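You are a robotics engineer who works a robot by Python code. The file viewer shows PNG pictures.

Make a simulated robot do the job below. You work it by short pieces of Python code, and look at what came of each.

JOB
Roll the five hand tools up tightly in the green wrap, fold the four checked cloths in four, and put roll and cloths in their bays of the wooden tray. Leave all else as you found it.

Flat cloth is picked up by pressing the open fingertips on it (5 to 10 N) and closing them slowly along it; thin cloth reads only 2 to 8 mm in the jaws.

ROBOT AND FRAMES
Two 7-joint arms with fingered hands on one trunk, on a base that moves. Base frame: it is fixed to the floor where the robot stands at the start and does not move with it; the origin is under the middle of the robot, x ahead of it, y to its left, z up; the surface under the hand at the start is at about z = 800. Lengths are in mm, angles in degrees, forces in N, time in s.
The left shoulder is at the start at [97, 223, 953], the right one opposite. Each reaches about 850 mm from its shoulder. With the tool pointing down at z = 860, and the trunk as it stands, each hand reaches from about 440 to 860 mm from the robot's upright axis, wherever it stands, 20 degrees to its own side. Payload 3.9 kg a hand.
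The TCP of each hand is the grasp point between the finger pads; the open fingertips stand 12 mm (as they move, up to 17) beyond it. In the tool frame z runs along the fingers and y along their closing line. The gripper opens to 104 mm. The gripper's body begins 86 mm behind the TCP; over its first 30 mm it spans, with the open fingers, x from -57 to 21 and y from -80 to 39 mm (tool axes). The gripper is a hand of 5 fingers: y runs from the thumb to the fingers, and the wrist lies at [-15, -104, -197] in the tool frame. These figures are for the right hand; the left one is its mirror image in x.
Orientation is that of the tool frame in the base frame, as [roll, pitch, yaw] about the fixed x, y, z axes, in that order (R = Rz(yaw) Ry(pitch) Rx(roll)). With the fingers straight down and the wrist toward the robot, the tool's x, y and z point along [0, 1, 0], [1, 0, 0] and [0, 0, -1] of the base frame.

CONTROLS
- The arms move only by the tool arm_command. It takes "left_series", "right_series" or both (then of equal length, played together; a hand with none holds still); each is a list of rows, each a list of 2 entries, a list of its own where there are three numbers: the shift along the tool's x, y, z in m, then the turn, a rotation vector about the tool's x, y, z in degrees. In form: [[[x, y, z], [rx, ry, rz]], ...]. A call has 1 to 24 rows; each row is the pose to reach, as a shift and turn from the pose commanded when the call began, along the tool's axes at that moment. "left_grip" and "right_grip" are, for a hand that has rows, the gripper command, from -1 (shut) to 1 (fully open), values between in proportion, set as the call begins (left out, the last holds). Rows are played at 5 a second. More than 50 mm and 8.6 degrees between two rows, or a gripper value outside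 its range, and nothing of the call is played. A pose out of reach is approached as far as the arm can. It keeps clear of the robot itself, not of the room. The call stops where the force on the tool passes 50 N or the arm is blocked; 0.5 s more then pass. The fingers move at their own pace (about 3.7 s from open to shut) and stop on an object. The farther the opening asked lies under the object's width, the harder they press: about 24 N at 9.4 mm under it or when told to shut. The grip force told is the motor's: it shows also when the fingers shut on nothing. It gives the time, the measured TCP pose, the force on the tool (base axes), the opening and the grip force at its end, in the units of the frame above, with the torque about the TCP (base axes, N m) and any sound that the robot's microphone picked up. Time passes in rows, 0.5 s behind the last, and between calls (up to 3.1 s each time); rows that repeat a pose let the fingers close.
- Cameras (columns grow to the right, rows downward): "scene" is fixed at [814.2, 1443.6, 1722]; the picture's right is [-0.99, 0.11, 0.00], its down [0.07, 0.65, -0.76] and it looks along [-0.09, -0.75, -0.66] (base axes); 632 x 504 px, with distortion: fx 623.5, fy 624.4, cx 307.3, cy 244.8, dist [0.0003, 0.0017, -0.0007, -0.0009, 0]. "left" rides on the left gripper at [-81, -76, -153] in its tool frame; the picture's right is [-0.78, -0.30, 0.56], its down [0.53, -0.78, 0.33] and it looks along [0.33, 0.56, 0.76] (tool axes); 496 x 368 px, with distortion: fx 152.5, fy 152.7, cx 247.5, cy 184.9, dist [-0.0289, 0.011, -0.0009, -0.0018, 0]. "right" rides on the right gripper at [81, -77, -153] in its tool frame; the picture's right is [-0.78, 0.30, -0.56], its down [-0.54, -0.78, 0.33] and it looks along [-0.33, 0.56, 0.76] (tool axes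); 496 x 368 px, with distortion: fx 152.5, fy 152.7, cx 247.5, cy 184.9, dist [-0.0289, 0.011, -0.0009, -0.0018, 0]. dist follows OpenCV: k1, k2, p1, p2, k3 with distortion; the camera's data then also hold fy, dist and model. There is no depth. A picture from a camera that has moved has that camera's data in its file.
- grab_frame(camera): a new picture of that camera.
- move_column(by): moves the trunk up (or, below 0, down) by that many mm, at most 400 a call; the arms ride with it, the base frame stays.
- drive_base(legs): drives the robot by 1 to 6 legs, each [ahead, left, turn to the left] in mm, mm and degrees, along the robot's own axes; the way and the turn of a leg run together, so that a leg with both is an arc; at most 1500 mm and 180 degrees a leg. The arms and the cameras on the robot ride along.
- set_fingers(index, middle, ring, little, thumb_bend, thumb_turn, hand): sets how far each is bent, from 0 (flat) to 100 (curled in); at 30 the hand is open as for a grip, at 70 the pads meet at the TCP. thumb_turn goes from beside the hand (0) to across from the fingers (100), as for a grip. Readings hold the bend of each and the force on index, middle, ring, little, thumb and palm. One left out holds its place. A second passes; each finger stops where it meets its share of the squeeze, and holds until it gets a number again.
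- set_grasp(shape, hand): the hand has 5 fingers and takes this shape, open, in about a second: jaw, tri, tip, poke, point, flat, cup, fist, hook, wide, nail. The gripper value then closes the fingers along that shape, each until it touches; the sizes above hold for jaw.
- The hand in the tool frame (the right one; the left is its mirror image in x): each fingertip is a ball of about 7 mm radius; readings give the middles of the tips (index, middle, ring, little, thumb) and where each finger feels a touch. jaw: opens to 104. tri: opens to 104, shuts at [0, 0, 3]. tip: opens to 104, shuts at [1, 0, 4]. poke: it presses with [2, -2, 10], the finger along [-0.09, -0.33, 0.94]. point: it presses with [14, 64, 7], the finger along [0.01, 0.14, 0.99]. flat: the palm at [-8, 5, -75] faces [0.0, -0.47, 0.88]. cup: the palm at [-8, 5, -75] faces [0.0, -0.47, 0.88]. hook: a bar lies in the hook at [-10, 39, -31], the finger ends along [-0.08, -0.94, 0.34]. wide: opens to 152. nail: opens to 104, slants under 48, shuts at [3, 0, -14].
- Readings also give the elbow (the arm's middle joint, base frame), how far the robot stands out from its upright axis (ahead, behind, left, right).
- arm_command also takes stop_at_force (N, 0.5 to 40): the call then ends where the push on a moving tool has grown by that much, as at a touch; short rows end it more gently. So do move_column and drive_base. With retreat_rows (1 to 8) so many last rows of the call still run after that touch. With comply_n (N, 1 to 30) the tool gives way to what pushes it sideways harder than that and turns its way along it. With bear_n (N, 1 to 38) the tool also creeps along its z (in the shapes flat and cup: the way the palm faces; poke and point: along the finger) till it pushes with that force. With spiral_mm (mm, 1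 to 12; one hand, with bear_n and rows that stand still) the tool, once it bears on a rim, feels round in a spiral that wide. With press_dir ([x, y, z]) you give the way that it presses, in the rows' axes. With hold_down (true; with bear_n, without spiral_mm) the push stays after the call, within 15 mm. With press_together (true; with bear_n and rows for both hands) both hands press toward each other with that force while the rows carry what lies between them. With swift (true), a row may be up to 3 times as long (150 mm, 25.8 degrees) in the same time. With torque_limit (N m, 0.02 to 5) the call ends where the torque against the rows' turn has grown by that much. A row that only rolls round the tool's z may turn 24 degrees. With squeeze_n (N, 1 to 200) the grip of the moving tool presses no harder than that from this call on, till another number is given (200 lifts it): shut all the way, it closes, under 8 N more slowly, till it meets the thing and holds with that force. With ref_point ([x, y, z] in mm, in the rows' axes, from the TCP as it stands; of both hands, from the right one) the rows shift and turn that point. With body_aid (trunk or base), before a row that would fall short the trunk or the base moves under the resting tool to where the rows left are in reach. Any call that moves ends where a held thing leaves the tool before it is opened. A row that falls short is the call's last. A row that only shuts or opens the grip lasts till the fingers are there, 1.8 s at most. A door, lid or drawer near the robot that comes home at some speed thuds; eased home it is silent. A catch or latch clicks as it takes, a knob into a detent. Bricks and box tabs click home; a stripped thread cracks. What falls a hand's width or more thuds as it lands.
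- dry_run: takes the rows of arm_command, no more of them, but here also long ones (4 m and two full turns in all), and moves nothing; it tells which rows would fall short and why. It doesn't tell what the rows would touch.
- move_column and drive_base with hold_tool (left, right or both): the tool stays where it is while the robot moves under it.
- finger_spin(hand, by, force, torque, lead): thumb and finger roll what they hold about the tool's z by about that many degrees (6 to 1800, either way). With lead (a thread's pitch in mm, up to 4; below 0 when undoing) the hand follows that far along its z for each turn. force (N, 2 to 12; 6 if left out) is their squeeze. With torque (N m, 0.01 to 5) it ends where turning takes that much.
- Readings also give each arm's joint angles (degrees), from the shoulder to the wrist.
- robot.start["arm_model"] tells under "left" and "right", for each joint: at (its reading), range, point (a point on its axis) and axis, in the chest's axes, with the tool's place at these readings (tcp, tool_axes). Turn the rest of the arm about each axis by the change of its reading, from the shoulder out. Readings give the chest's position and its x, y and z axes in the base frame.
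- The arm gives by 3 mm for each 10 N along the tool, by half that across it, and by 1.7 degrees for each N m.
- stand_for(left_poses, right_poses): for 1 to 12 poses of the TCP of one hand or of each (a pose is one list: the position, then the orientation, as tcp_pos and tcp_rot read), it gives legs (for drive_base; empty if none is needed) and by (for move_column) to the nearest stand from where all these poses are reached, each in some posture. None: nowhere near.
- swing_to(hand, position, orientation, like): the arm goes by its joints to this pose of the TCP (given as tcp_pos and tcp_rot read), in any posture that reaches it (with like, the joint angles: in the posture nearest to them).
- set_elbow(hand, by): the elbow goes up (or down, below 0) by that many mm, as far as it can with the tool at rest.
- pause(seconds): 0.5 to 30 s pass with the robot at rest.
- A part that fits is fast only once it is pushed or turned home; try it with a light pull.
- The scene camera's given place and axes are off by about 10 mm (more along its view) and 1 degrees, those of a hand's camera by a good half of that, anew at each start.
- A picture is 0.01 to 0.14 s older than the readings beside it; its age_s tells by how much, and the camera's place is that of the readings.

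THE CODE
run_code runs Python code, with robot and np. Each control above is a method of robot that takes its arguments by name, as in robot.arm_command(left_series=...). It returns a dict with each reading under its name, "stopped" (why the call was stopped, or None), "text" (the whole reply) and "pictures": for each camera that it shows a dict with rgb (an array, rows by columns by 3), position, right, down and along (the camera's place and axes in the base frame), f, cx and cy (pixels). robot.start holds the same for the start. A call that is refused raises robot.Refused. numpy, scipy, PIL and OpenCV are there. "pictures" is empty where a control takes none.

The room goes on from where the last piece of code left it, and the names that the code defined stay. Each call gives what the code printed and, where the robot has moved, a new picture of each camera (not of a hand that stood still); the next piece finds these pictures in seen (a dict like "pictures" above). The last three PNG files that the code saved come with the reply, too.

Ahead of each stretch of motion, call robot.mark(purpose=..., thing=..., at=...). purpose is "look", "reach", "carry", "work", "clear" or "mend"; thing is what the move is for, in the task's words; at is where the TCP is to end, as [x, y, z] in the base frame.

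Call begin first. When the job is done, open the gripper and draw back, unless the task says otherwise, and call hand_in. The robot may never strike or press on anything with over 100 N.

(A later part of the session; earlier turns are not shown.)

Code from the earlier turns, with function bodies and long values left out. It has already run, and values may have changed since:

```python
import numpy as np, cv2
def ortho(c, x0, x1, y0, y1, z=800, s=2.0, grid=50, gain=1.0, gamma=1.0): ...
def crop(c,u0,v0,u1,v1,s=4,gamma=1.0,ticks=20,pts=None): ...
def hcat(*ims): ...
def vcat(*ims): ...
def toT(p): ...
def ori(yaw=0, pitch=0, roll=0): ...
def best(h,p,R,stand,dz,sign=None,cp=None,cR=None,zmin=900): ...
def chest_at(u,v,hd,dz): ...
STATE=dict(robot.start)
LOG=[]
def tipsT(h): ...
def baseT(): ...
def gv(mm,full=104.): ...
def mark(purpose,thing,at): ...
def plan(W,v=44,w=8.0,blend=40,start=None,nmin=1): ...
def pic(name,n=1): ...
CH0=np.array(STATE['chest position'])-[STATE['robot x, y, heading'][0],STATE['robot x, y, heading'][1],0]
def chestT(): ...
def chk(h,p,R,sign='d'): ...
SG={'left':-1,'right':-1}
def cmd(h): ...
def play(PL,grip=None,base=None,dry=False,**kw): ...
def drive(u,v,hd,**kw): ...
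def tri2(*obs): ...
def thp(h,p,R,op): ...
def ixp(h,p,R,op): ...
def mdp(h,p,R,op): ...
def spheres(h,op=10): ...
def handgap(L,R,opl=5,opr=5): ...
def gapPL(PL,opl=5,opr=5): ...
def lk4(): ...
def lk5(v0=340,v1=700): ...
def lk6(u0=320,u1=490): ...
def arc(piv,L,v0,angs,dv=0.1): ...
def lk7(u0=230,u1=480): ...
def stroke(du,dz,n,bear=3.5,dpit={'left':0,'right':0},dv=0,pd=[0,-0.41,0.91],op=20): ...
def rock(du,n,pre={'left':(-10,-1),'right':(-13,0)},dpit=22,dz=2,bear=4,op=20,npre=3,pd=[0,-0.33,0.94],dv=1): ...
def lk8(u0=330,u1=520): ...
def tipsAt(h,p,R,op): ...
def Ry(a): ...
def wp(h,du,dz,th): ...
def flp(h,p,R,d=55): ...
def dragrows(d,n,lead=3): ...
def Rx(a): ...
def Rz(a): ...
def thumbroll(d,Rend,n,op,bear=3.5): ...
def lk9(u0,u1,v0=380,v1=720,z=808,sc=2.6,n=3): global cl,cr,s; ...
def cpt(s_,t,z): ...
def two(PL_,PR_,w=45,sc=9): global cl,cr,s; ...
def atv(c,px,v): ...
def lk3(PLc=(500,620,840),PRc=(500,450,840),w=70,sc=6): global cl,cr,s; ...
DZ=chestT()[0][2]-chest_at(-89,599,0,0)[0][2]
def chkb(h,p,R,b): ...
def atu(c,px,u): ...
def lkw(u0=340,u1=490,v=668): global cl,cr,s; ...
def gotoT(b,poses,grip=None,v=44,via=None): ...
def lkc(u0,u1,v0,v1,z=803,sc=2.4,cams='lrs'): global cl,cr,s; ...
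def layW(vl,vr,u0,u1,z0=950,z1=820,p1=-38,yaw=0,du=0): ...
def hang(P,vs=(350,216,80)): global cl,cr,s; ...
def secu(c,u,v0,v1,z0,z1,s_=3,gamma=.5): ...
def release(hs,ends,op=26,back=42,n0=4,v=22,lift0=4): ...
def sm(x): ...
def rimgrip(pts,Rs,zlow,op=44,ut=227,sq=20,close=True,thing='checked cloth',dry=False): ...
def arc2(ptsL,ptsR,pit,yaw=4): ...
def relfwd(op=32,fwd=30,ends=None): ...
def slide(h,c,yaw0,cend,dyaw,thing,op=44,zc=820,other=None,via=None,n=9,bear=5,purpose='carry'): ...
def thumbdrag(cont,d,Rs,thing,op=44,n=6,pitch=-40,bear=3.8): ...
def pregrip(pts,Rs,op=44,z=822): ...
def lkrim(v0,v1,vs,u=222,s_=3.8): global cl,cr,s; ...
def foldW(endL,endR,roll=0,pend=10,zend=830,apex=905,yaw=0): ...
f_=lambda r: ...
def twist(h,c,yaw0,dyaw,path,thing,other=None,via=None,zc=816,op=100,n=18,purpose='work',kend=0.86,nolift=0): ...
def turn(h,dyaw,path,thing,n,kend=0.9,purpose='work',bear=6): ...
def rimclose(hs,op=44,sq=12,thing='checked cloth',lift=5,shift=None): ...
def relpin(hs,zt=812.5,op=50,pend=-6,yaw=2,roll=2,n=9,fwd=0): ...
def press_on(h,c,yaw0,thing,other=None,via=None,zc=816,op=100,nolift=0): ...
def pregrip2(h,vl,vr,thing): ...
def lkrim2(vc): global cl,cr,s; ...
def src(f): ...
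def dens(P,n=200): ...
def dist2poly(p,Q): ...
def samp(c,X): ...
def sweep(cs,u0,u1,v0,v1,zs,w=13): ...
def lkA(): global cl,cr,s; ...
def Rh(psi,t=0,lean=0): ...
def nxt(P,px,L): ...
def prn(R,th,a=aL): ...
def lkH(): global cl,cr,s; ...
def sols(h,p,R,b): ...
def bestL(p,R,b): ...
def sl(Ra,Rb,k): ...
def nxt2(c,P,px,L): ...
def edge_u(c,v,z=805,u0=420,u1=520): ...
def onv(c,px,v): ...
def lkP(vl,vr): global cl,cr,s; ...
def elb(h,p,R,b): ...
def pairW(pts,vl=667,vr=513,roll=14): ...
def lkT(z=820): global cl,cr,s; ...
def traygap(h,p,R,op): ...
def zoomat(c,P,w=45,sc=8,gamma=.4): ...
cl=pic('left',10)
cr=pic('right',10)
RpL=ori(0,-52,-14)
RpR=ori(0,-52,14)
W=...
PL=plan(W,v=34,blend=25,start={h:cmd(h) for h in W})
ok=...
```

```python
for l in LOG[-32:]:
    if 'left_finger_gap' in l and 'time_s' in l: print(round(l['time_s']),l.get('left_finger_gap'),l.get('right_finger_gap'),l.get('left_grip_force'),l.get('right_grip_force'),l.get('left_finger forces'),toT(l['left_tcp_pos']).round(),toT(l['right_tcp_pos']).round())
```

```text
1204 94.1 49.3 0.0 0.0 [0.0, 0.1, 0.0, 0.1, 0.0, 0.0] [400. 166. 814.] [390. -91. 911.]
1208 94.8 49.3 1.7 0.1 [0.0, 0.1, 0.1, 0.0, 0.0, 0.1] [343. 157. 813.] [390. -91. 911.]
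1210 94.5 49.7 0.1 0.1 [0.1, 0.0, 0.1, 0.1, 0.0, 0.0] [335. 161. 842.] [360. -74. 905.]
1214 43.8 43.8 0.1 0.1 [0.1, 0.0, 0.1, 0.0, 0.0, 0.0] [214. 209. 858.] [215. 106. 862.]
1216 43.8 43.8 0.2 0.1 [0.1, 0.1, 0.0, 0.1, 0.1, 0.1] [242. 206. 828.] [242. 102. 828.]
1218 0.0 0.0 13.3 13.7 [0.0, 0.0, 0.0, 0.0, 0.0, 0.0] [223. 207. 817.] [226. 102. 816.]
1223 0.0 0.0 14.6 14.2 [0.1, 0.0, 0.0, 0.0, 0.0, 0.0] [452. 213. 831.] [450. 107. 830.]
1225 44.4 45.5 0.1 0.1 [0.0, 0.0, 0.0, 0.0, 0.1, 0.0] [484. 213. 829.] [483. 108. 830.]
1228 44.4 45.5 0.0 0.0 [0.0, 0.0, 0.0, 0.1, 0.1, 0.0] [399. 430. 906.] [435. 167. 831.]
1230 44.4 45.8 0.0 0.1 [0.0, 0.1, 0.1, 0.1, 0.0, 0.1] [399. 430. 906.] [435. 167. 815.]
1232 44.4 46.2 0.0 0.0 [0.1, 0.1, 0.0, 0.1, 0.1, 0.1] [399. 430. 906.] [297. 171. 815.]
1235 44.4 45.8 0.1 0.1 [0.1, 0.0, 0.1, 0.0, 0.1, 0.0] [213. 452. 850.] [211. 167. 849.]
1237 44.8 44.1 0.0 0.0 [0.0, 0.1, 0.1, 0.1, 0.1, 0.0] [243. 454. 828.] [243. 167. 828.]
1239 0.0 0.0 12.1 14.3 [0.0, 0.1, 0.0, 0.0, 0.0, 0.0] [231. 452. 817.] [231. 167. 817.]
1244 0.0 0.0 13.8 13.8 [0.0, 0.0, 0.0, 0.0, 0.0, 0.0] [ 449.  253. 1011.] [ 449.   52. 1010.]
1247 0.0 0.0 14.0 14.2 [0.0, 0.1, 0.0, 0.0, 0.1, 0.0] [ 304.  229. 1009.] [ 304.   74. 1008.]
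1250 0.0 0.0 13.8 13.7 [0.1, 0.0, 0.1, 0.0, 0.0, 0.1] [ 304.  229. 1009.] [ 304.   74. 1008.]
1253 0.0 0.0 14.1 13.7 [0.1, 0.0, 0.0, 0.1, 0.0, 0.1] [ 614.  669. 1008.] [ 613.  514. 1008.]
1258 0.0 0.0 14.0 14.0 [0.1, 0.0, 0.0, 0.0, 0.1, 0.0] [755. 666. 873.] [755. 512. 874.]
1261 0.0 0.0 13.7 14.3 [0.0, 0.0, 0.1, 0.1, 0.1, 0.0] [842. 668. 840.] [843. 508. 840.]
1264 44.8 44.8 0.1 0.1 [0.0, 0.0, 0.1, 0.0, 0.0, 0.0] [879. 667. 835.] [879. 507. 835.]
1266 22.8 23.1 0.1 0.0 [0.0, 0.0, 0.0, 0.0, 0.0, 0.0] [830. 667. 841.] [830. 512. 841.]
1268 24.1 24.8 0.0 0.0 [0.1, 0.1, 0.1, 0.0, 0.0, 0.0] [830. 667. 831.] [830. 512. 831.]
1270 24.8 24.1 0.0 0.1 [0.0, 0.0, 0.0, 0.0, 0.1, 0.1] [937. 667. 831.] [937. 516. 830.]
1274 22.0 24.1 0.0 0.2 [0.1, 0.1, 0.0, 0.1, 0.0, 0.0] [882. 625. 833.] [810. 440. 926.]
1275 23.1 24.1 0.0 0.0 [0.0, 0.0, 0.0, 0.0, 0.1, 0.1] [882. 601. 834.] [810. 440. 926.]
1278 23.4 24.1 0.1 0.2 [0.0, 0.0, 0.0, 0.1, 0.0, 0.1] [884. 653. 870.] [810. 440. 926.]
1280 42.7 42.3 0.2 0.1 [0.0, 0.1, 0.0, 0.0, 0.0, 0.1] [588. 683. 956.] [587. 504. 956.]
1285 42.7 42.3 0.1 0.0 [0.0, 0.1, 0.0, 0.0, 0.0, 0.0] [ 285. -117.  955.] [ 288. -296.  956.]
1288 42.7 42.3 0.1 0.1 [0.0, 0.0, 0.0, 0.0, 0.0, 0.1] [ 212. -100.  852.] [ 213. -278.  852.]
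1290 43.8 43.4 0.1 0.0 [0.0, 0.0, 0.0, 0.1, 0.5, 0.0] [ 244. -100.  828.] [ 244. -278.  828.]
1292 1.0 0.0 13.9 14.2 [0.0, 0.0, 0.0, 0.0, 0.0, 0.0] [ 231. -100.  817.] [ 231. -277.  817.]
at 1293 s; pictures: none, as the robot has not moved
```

```python
W={'left':[(np.array([u,v,z],float),ori(y,pt,-14)) for u,v,z,pt,y in ((246,-100,868,-50,0),(296,-108,945,-45,.5),(338,-124,1008,-32,1.4))],
   'right':[(np.array([u,v,z],float),ori(y,pt,14)) for u,v,z,pt,y in ((246,-276,868,-50,0),(297,-277,945,-45,.5),(342,-280,1008,-32,1.4))]}
PL=plan(W,v=18,blend=25,start={h:cmd(h) for h in W}); print(gapPL(PL,2,2)); r=play(PL,dry=True)
if 'every row is in reach' in r['text']:
    mark('carry','orange and blue checked cloths',PL['left'][-1][0])
    play(PL)
    print(toT(STATE['left_elbow']),toT(STATE['right_elbow']))
    s=pic('scene',6); cl=pic('left',6); cr=pic('right',6)
    hcat(crop(s,380,0,540,150,s=5,gamma=.5,ticks=0),vcat(crop(cl,130,100,496,368,s=1.5,gamma=.45,ticks=0),crop(cr,0,100,366,368,s=1.5,gamma=.5,ticks=0))).save('a.png')
```

```text
(np.float64(28.3), 34, 34)
dry 14 every row is in reach
left fingertips at the last pose, as now bent (base frame): [[282.0, -229.0, 1007.0], [288.0, -215.0, 1002.0], [294.0, -199.0, 1002.0], [296.0, -181.0, 1010.0], [271.0, -221.0, 999.0]]
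right fingertips at the last pose, as now bent (base frame): [[241.0, -368.0, 1007.0], [240.0, -383.0, 1002.0], [234.0, -400.0, 1002.0], [226.0, -416.0, 1010.0], [228.0, -369.0, 998.0]]
left T [ 338.  -124.9 1008.2] ypr [  1.5 -32.1 -14.2] F [-0.3 -0.3  0.2] gap 0.0 gf 13.9 ff [0.1, 0.1, 0.0, 0.1, 0.0, 0.1] q [ 72.  42. -67. 129.  16. -78.  80.]
right T [ 341.6 -281.6 1007.6] ypr [  1.3 -32.2  13.9] F [-1.4 -0.5 -2.4] gap 0.0 gf 14.3 ff [0.0, 0.0, 0.0, 0.1, 0.0, 0.1] q [ 90.  44. -87. 129.  18. -74.  95.]
[  82.6  218.2 1031. ] [ 110.8 -648.5 1104. ]
at 1297 s; pictures: scene, right, left, a.png
```

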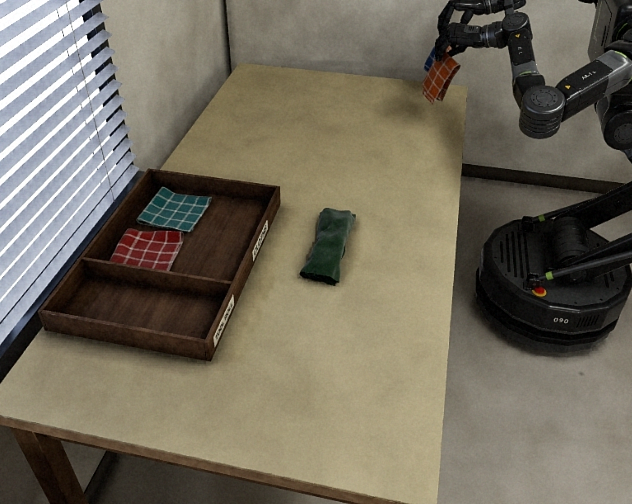

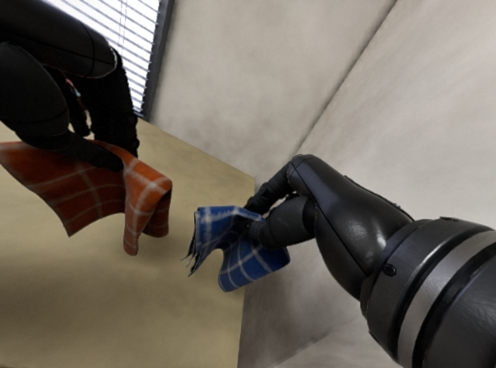

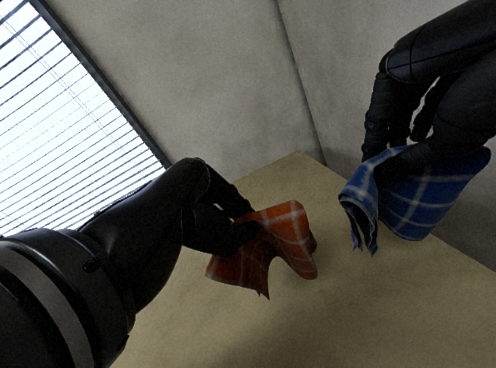

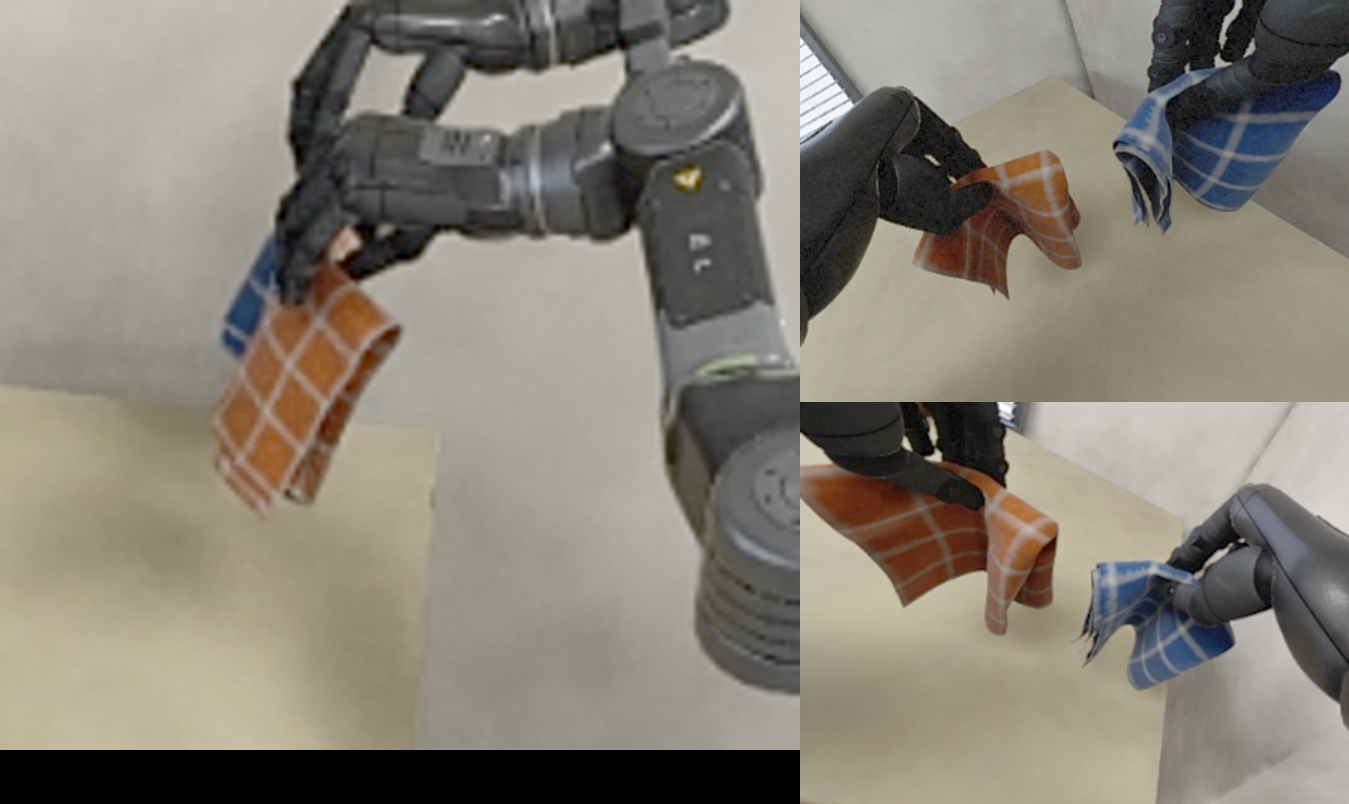

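```python
mark('carry','orange and blue checked cloths',(618,667,1008))
drive(97,590,0)
s=pic('scene',6); cl=pic('left',6); cr=pic('right',6)
hcat(crop(s,200,100,360,260,s=5,gamma=.5,ticks=0),vcat(crop(cl,130,100,496,368,s=1.5,gamma=.42,ticks=0),crop(cr,0,100,366,368,s=1.5,gamma=.45,ticks=0))).save('a.png')
lkT
```

```text
left T [ 624.8  664.6 1007.6] ypr [ -0.7 -32.1 -14.2] F [-0.4 -0.6 -0.1] gap 0.0 gf 14.6 ff [0.0, 0.0, 0.0, 0.0, 0.1, 0.1] q [ 72.  42. -67. 129.  16. -78.  80.]
right T [ 622.8  507.9 1007.5] ypr [ -0.9 -32.1  13.9] F [-1.1 -0.4 -2.2] gap 0.0 gf 13.9 ff [0.0, 0.1, 0.1, 0.1, 0.1, 0.1] q [ 90.  44. -87. 129.  18. -74.  95.]
base [108.3 588.2  -0.9]
at 1303 s; pictures: scene, right, left, a.png
```

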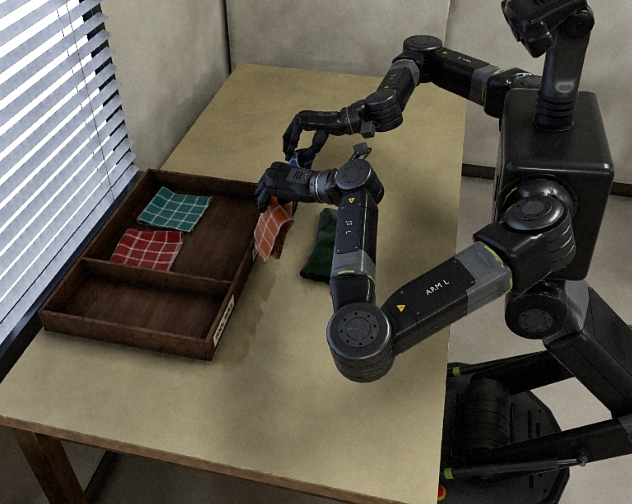

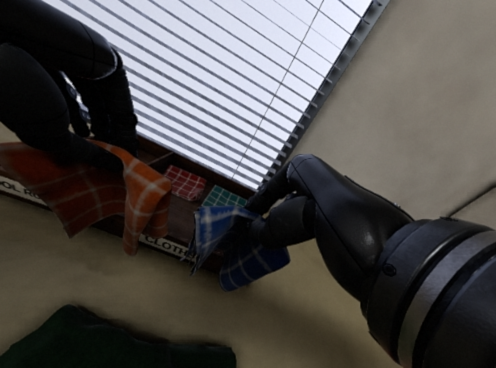

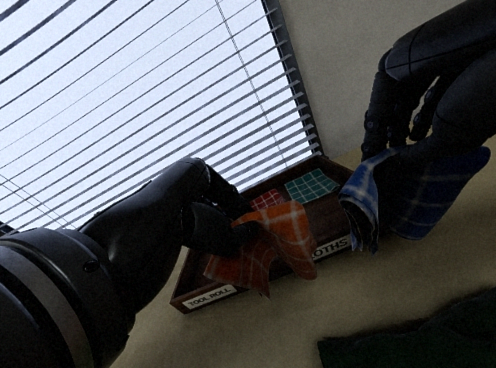

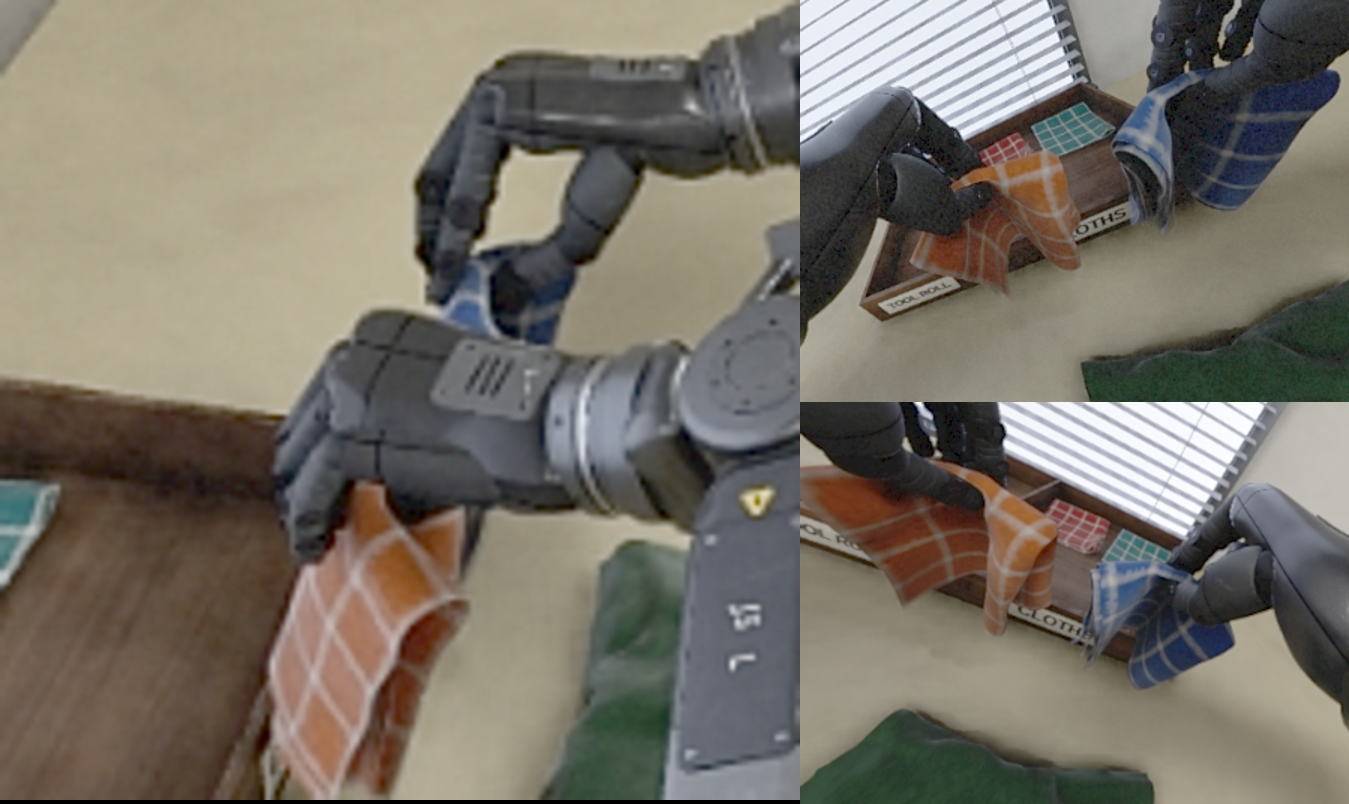

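```python
W=pairW([(618,956,-20),(662,938,-12),(712,895,-5),(750,876,-3)],vl=667,vr=512)
PL=plan(W,v=18,blend=20,start={h:cmd(h) for h in W}); print(gapPL(PL,2,2),[min(traygap(h,a,c,2)[0] for a,c in PL[h]) for h in PL]); r=play(PL,dry=True)
if 'every row is in reach' in r['text']:
    mark('carry','orange and blue checked cloths',PL['left'][-1][0])
    play(PL)
    s=pic('scene',6); cl=pic('left',6); cr=pic('right',6)
    hcat(crop(s,150,130,310,290,s=5,gamma=.45,ticks=0),vcat(crop(cl,130,100,496,368,s=1.5,gamma=.38,ticks=0),crop(cr,0,100,366,368,s=1.5,gamma=.42,ticks=0))).save('a.png')
```

```text
(np.float64(27.2), 34, 34) [32.4, 32.4]
dry 13 every row is in reach
left fingertips at the last pose, as now bent (base frame): [[919.0, 397.0, 875.0], [922.0, 412.0, 870.0], [928.0, 427.0, 869.0], [935.0, 444.0, 878.0], [905.0, 406.0, 874.0]]
right fingertips at the last pose, as now bent (base frame): [[873.0, 260.0, 875.0], [869.0, 247.0, 870.0], [863.0, 229.0, 870.0], [859.0, 212.0, 878.0], [858.0, 260.0, 873.0]]
left T [750.4 667.6 875.9] ypr [  0.   -3.3 -14. ] F [-0.5 -0.1  0.1] gap 0.0 gf 13.3 ff [0.0, 0.0, 0.0, 0.1, 0.1, 0.0] q [ 74.  28. -68.  82.  45. -63.  58.]
right T [750.1 512.5 876. ] ypr [ 0.1 -3.1 13.9] F [-0.3 -0.3 -1.5] gap 0.0 gf 13.9 ff [0.0, 0.0, 0.0, 0.1, 0.1, 0.0] q [ 88.  28. -90.  80.  56. -53.  66.]
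at 1308 s; pictures: scene, right, left, a.png
```

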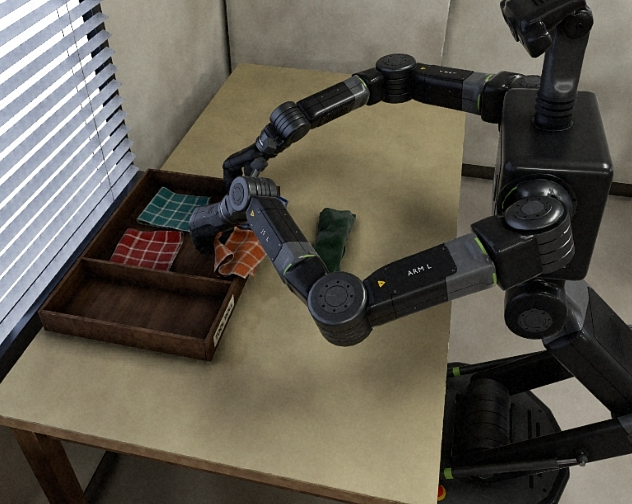

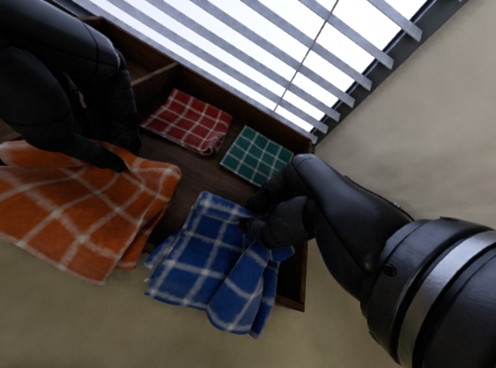

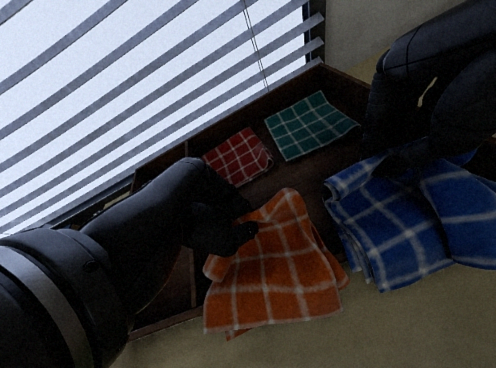

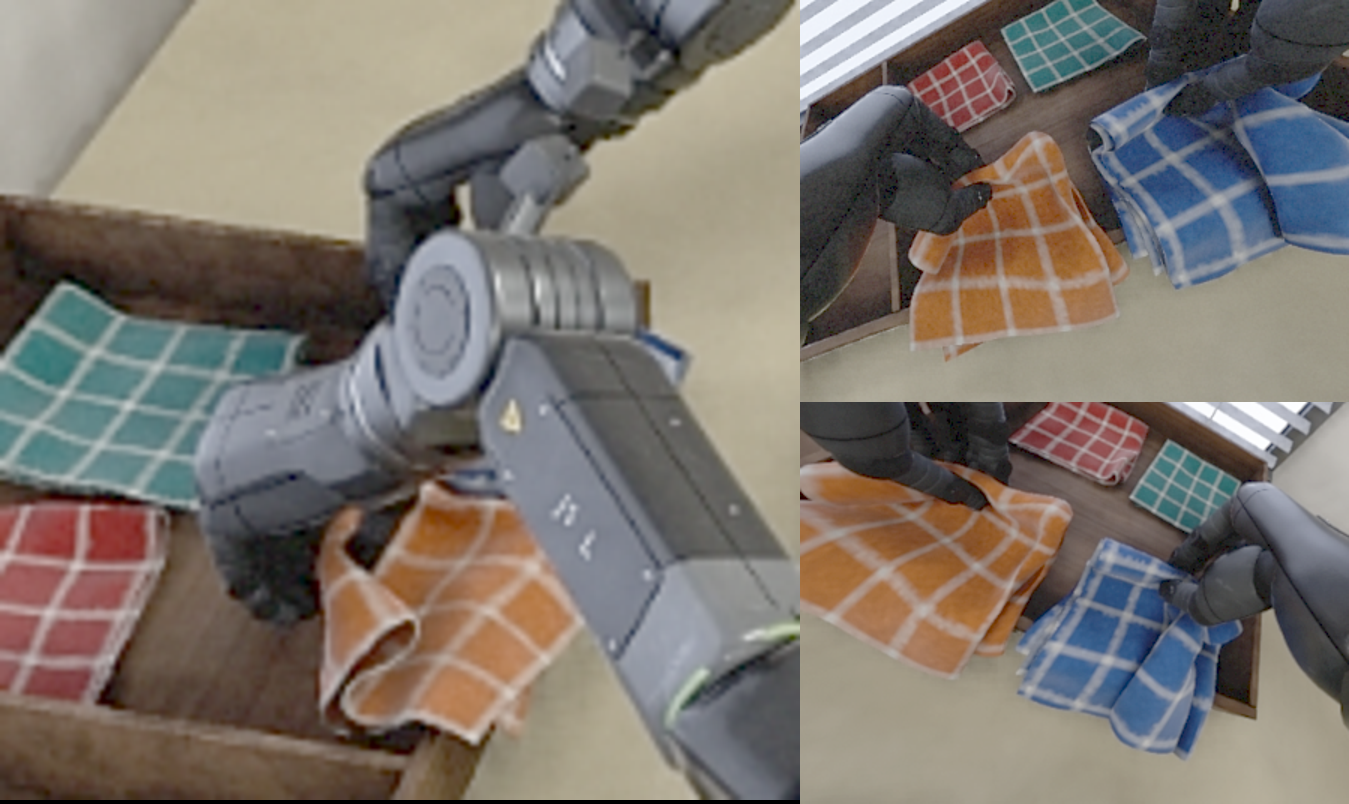

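```python
vcat(ortho(cl,600,860,400,790,z=858,s=2.6,gamma=.38,grid=20),ortho(cr,600,860,400,790,z=858,s=2.6,gamma=.42,grid=20)).save('a.png')
```

```text
at 1308 s; pictures: a.png
```

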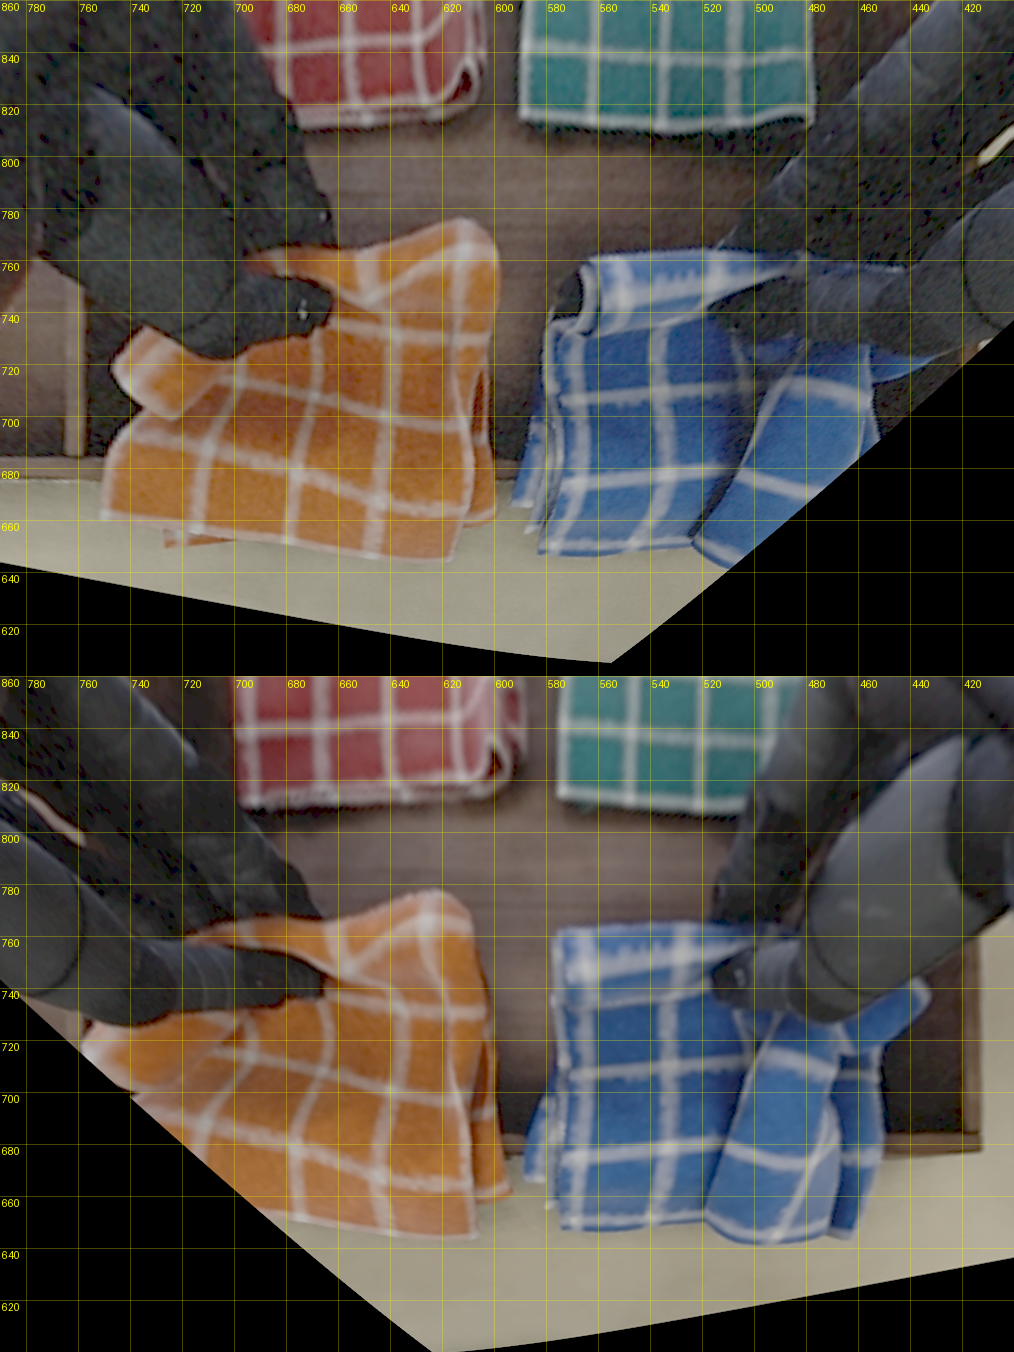

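```python
W=pairW([(778,866,4),(800,851,9),(808,841,8)],vl=666,vr=510)
PL=plan(W,v=12,blend=12,start={h:cmd(h) for h in W}); print(gapPL(PL,2,2),[min(traygap(h,a,c,2)[0] for a,c in PL[h]) for h in PL]); r=play(PL,dry=True)
def lkN(z=820):
    global s,cl,cr
    s=pic('scene',6); cl=pic('left',8); cr=pic('right',8)
    vcat(hcat(ortho(cl,650,900,400,790,z=z,s=1.9,gamma=.36,grid=20),ortho(cr,650,900,400,790,z=z,s=1.9,gamma=.42,grid=20)),hcat(crop(s,130,160,300,290,s=5,gamma=.45,ticks=0),vcat(crop(cl,130,130,496,368,s=1.5,gamma=.38,ticks=0),crop(cr,0,130,366,368,s=1.5,gamma=.42,ticks=0)))).save('a.png')
if 'every row is in reach' in r['text']:
    mark('carry','orange and blue checked cloths',PL['left'][-1][0])
    play(PL); lkN()
```

```text
(np.float64(27.4), 34, 34) [25.2, 21.0]
dry 8 every row is in reach
left fingertips at the last pose, as now bent (base frame): [[973.0, 378.0, 840.0], [976.0, 394.0, 835.0], [981.0, 409.0, 834.0], [990.0, 426.0, 843.0], [960.0, 387.0, 842.0]]
right fingertips at the last pose, as now bent (base frame): [[928.0, 241.0, 840.0], [923.0, 227.0, 836.0], [917.0, 210.0, 835.0], [913.0, 193.0, 843.0], [912.0, 242.0, 841.0]]
left T [808.3 666.3 840.9] ypr [ -0.    8.2 -13.9] F [-0.5  0.2  0. ] gap 0.0 gf 13.7 ff [0.0, 0.1, 0.0, 0.1, 0.1, 0.1] q [ 79.  12. -65.  44.  59. -61.  36.]
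right T [808.  510.2 841.6] ypr [-0.2  8.1 14.2] F [-0.  -0.5 -1.2] gap 0.0 gf 14.0 ff [0.0, 0.1, 0.1, 0.1, 0.0, 0.0] q [ 86.  11. -84.  41.  76. -54.  36.]
at 1310 s; pictures: scene, right, left, a.png
```

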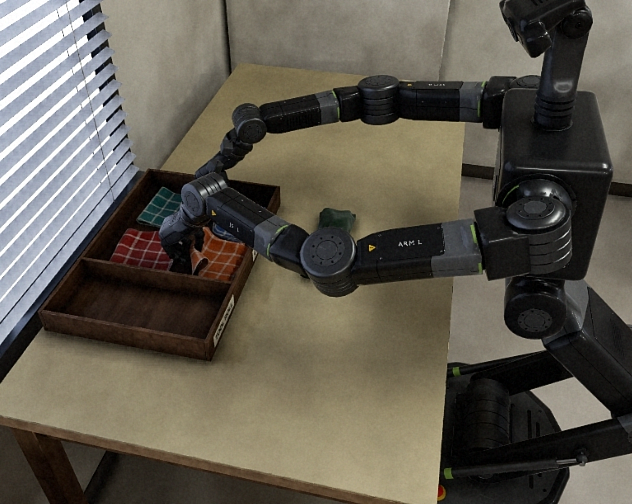

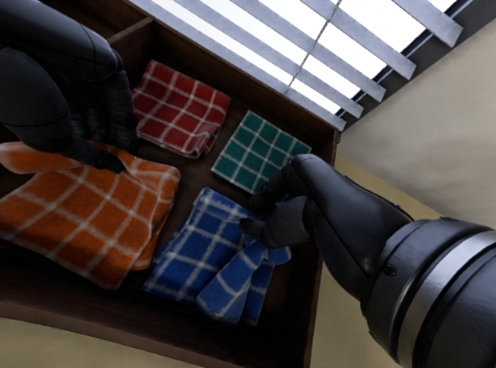

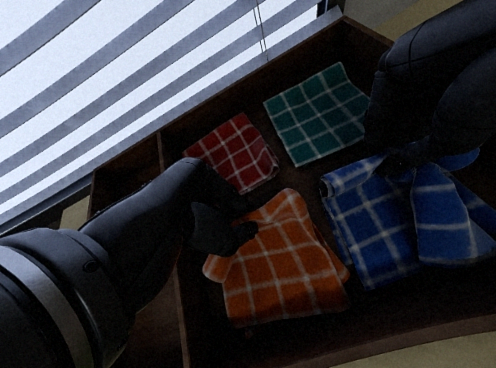

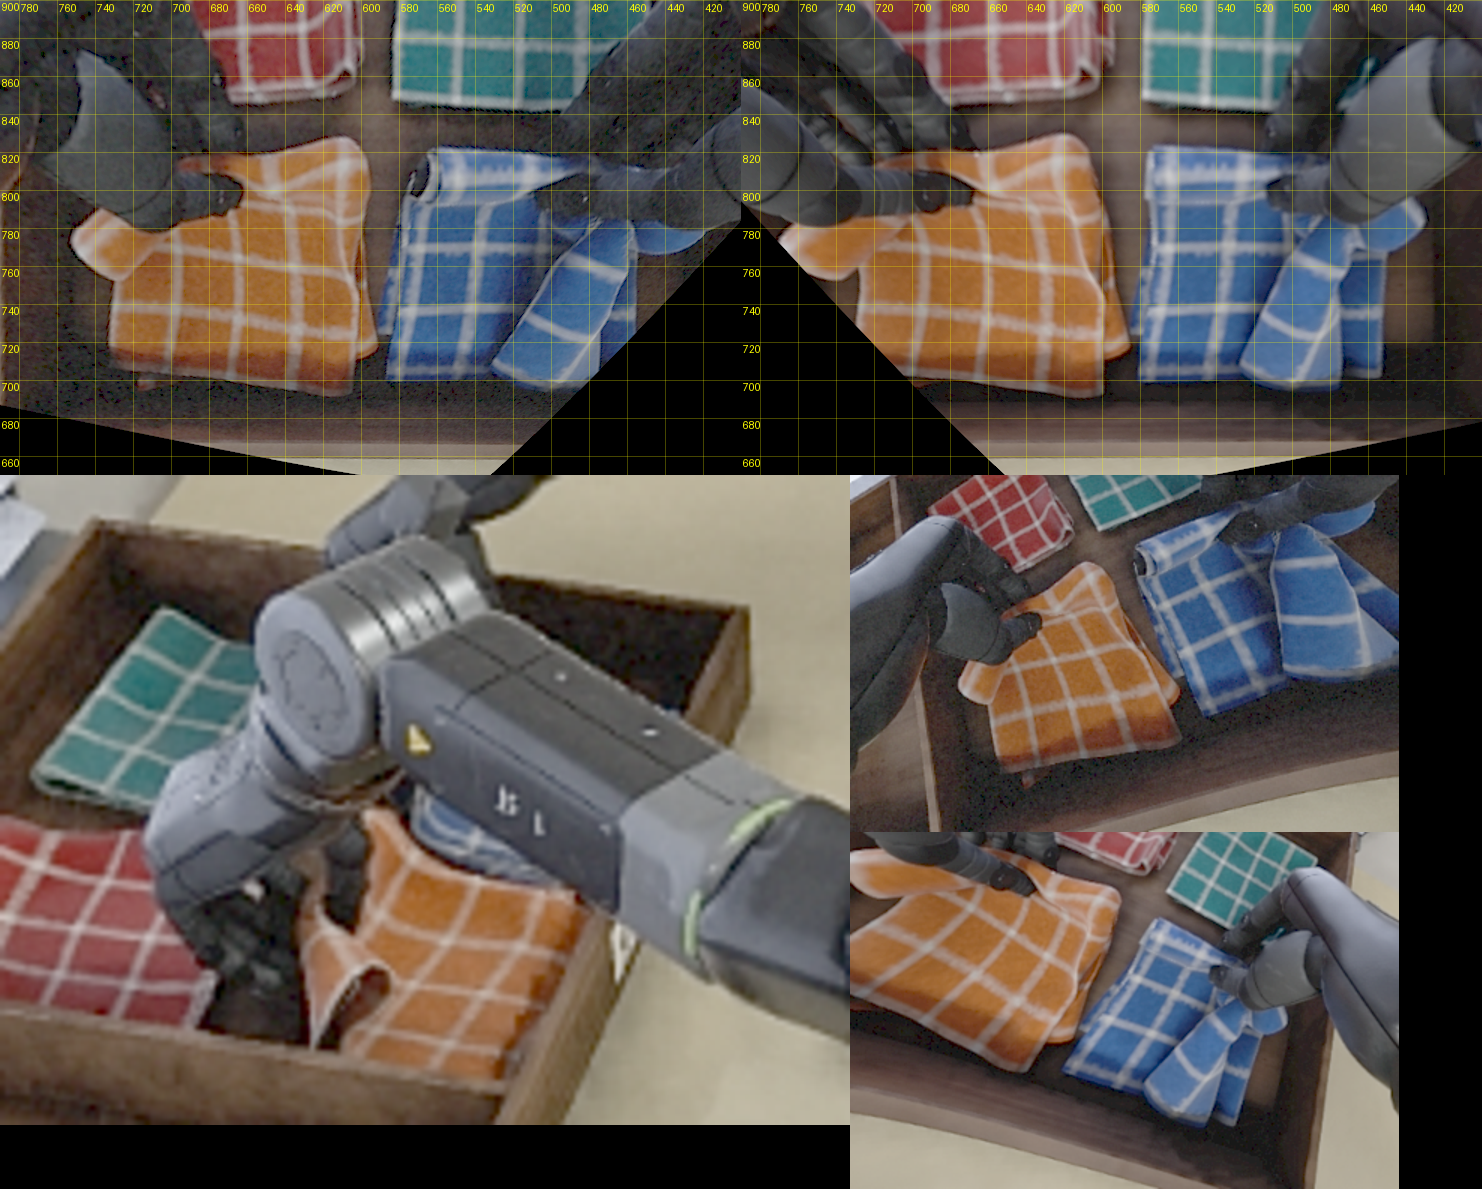

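```python
hs=['left','right']
PL=relpin(hs,zt=830,pend=-10,yaw=0,roll=14,op=46,fwd=10)
print(gapPL(PL,46,46),[min(traygap(h,a,c,46)[0] for a,c in PL[h]) for h in PL]); r=play(PL,dry=True)
if 'every row is in reach' in r['text']:
    mark('clear','orange and blue checked cloths',PL['left'][-1][0])
    play(PL,grip={h:gv(46) for h in hs}); lkN()
    for h in hs: print(tipsT(h)[[0,2,4]])
```

```text
(np.float64(28.8), 34, 34) [24.8, 20.5]
dry 9 every row is in reach
left fingertips at the last pose, as now bent (base frame): [[1005.0, 368.0, 837.0], [1010.0, 383.0, 832.0], [1016.0, 398.0, 832.0], [1022.0, 416.0, 840.0], [992.0, 377.0, 835.0]]
right fingertips at the last pose, as now bent (base frame): [[960.0, 230.0, 837.0], [956.0, 216.0, 832.0], [951.0, 199.0, 832.0], [945.0, 182.0, 840.0], [945.0, 231.0, 833.0]]
left T [842.2 667.2 838.5] ypr [  0.   -9.8 -14. ] F [-0.4 -0.   0.3] gap 46.5 gf 0.0 ff [0.0, 0.1, 0.1, 0.0, 0.0, 0.1] q [ 75.  16. -69.  53.  45. -44.  46.]
right T [841.7 509.6 838.3] ypr [-0.1 -9.8 14.1] F [-0.5 -0.2 -1.4] gap 45.8 gf 0.1 ff [0.0, 0.0, 0.0, 0.0, 0.1, 0.0] q [ 84.  16. -90.  51.  58. -36.  53.]
[[872.4 660.8 841.5]
 [873.9 694.  837.2]
 [811.2 666.2 830.6]]
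[[872.  516.  841.4]
 [872.1 483.6 837.1]
 [812.  510.  830.2]]
at 1313 s; pictures: scene, right, left, a.png
```

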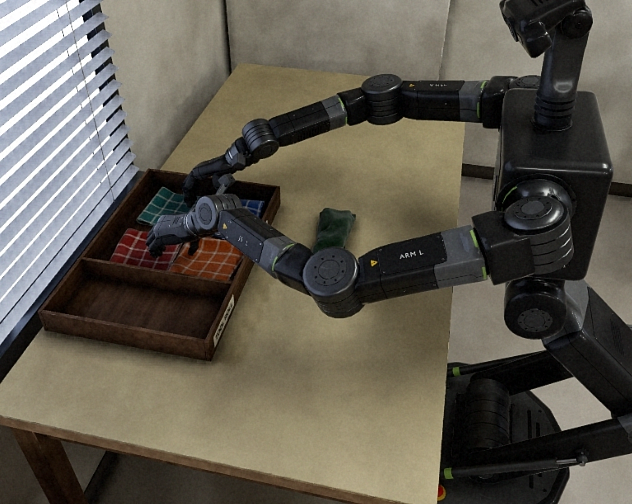

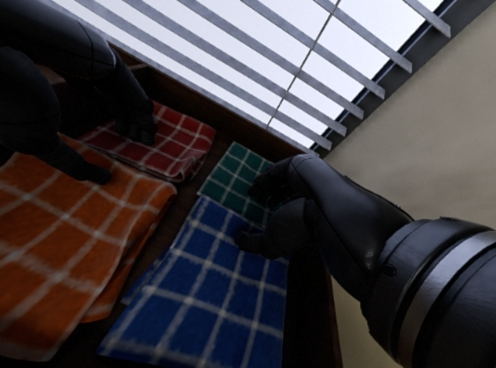

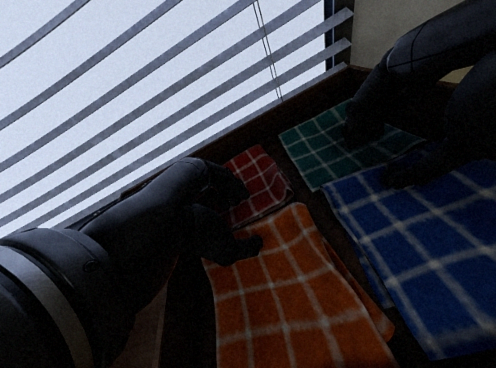

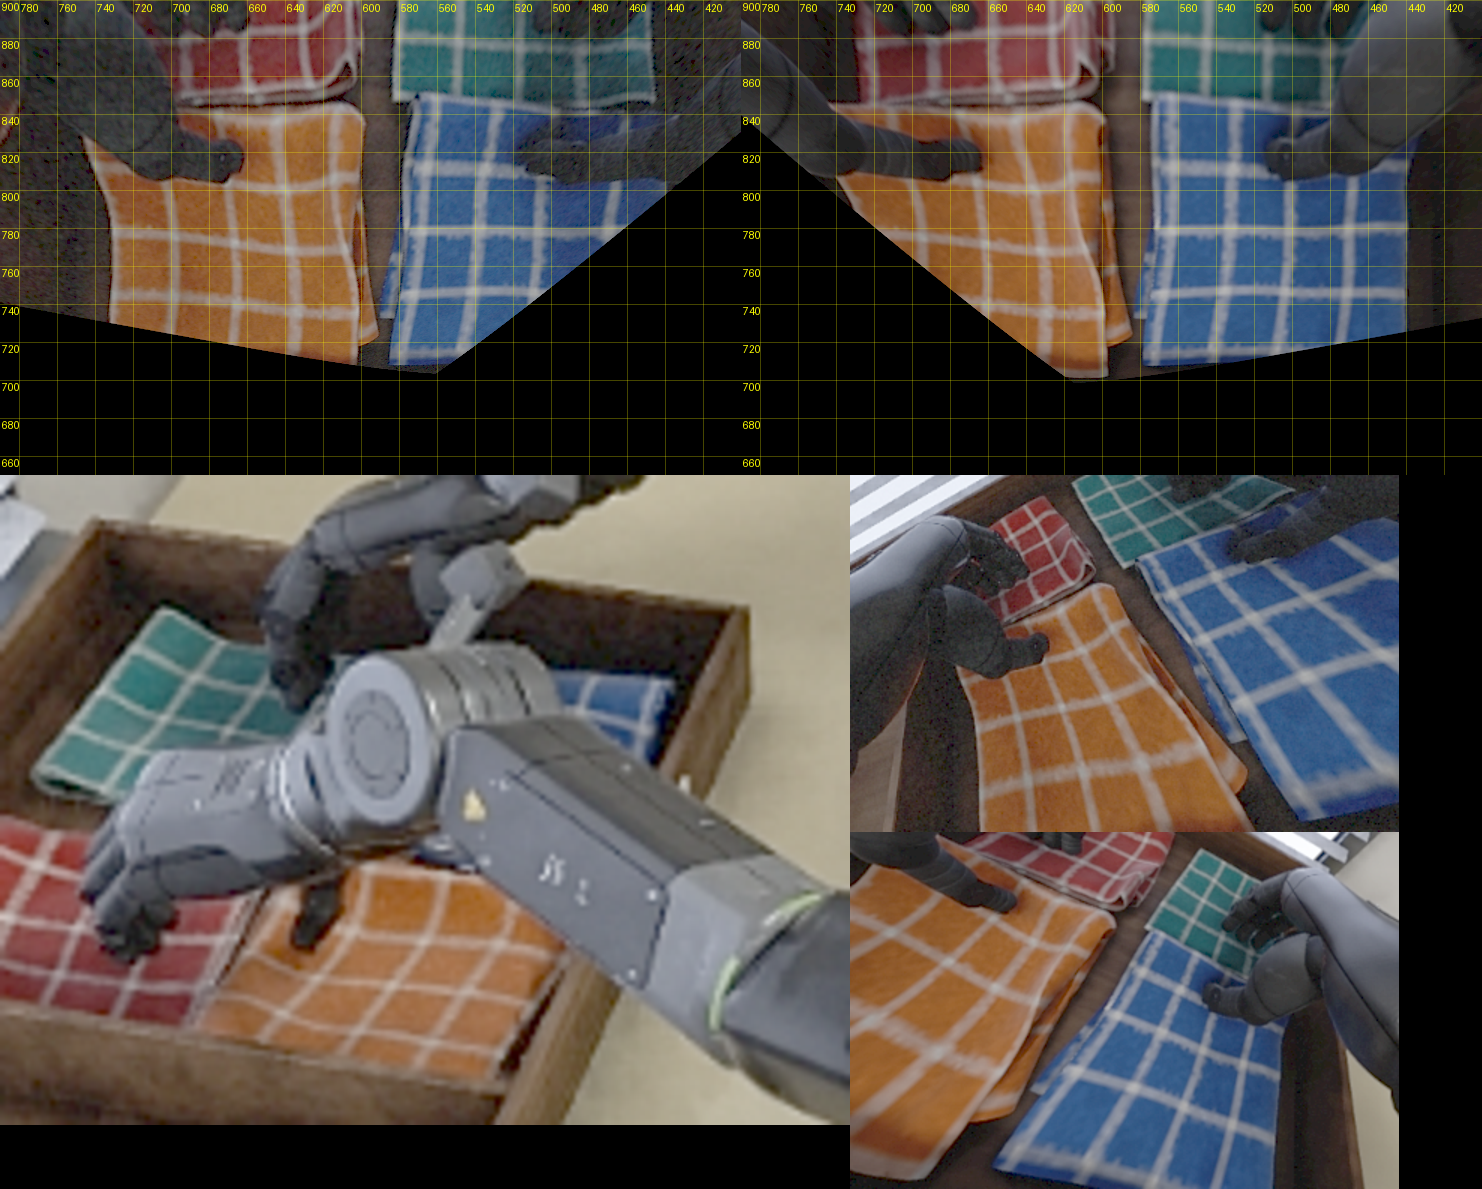

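```python
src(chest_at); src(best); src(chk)
print(DZ, SG, baseT(), toT(STATE['chest position']), STATE['chest axes'], STATE['trunk travel left (down, up)'])
print([j['range'] for j in robot.start['arm_model']['left']['joints']] if 'joints' in robot.start['arm_model']['left'] else robot.start['arm_model']['left'])
```

```text
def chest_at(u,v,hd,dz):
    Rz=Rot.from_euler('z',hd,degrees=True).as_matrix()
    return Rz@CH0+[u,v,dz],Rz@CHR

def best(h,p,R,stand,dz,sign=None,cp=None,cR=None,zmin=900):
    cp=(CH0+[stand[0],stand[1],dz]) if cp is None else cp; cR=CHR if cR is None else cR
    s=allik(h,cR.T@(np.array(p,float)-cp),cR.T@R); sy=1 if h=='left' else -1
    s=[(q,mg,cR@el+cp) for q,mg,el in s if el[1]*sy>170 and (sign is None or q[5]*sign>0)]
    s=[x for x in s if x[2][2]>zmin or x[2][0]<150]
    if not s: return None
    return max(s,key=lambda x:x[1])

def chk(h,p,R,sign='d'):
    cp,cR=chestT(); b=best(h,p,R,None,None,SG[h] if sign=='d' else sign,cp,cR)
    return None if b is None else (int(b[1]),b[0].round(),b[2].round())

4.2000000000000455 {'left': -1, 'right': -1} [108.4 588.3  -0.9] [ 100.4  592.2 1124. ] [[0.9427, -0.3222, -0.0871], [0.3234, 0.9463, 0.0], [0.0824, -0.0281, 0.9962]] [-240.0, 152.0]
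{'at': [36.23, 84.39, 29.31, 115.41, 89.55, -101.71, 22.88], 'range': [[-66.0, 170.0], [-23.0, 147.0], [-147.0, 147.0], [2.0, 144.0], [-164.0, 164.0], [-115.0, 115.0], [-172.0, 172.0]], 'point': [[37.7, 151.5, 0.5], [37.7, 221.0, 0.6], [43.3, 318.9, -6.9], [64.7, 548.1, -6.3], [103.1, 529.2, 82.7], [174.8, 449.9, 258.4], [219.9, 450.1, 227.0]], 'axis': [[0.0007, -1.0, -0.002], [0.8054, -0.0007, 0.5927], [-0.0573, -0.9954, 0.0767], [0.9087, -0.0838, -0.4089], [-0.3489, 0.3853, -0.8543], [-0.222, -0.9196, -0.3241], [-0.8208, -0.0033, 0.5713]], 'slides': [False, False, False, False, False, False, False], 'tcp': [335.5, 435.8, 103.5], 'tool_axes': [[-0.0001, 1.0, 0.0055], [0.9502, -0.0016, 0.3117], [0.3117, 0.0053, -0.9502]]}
at 1313 s; pictures: none, as the robot has not moved
```

```python
print(CH0, chest_at(*baseT(),DZ)[0], chestT()[0])
DZ_=chestT()[0][2]-chest_at(*baseT(),0)[0][2]; print(DZ_)
def chkb2(h,p,R,b,dz=None):
    cp,cR=chest_at(*b,DZ_ if dz is None else dz)
    r=best(h,np.array(p,float),R,None,None,SG[h],cp,cR)
    return None if r is None else (int(r[1]),r[0].round().astype(int).tolist(),int(r[2][2]))
print('pick')
for b in [(108,588,-1),(60,588,0),(108,500,-10),(60,500,-10),(120,640,-20),(140,660,-30),(100,640,-30)]:
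    print(b,chkb2('left',(521,540,815),ori(0,0,0),b),chkb2('left',(521,540,930),ori(0,0,0),b))
print('place')
for b in [(108,588,-1),(150,588,0),(150,650,0),(120,640,-20),(140,660,-30),(150,640,-40),(150,700,-20)]:
    print(b,chkb2('left',(835,844,825),ori(-88,0,0),b),chkb2('left',(835,844,825),ori(-88,-18,0),b),chkb2('left',(835,844,920),ori(-88,0,0),b))
```

```text
[  -1.3    1.8 1117.3] [ 107.1  590.1 1121.5] [ 100.4  592.2 1124. ]
6.700000000000273
pick
(108, 588, -1) (29, [93, 9, -109, 112, 45, -86, 112], 1102) (28, [110, 10, -103, 116, 64, -86, 109], 1202)
(60, 588, 0) (32, [89, 10, -103, 103, 44, -83, 101], 1081) (32, [113, 9, -106, 106, 65, -78, 102], 1212)
(108, 500, -10) (13, [67, 38, -84, 130, 28, -100, 95], 995) (9, [97, 38, -91, 134, 56, -99, 103], 1130)
(60, 500, -10) (21, [75, 39, -89, 122, 33, -91, 93], 1027) (18, [103, 39, -97, 126, 57, -90, 98], 1152)
(120, 640, -20) (25, [100, 15, -117, 119, 52, -89, 131], 1140) (21, [119, 17, -111, 123, 71, -88, 126], 1240)
(140, 660, -30) (19, [101, 19, -119, 125, 54, -93, 141], 1142) (15, [120, 21, -112, 129, 74, -92, 136], 1245)
(100, 640, -30) (19, [98, 29, -116, 124, 49, -92, 132], 1127) (15, [117, 30, -111, 128, 69, -93, 127], 1221)
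place
(108, 588, -1) None None None
(150, 588, 0) None None None
(150, 650, 0) None None None
(120, 640, -20) None None (20, [88, 39, -58, 22, 99, -93, -85], 1099)
(140, 660, -30) (39, [67, 64, -62, 52, 116, -75, -79], 1054) (32, [54, 60, -38, 42, 122, -82, -91], 1016) (35, [90, 68, -82, 56, 122, -79, -73], 1110)
(150, 640, -40) (39, [25, 82, -28, 63, 124, -71, -82], 1077) (32, [11, 74, -4, 52, 132, -80, -93], 1029) (34, [-25, 93, 26, 66, 130, -76, -76], 1131)
(150, 700, -20) (41, [79, 46, -75, 46, 116, -73, -77], 1056) (34, [68, 45, -54, 37, 121, -79, -89], 1018) (38, [94, 49, -87, 50, 123, -77, -71], 1114)
at 1313 s; pictures: none, as the robot has not moved
```

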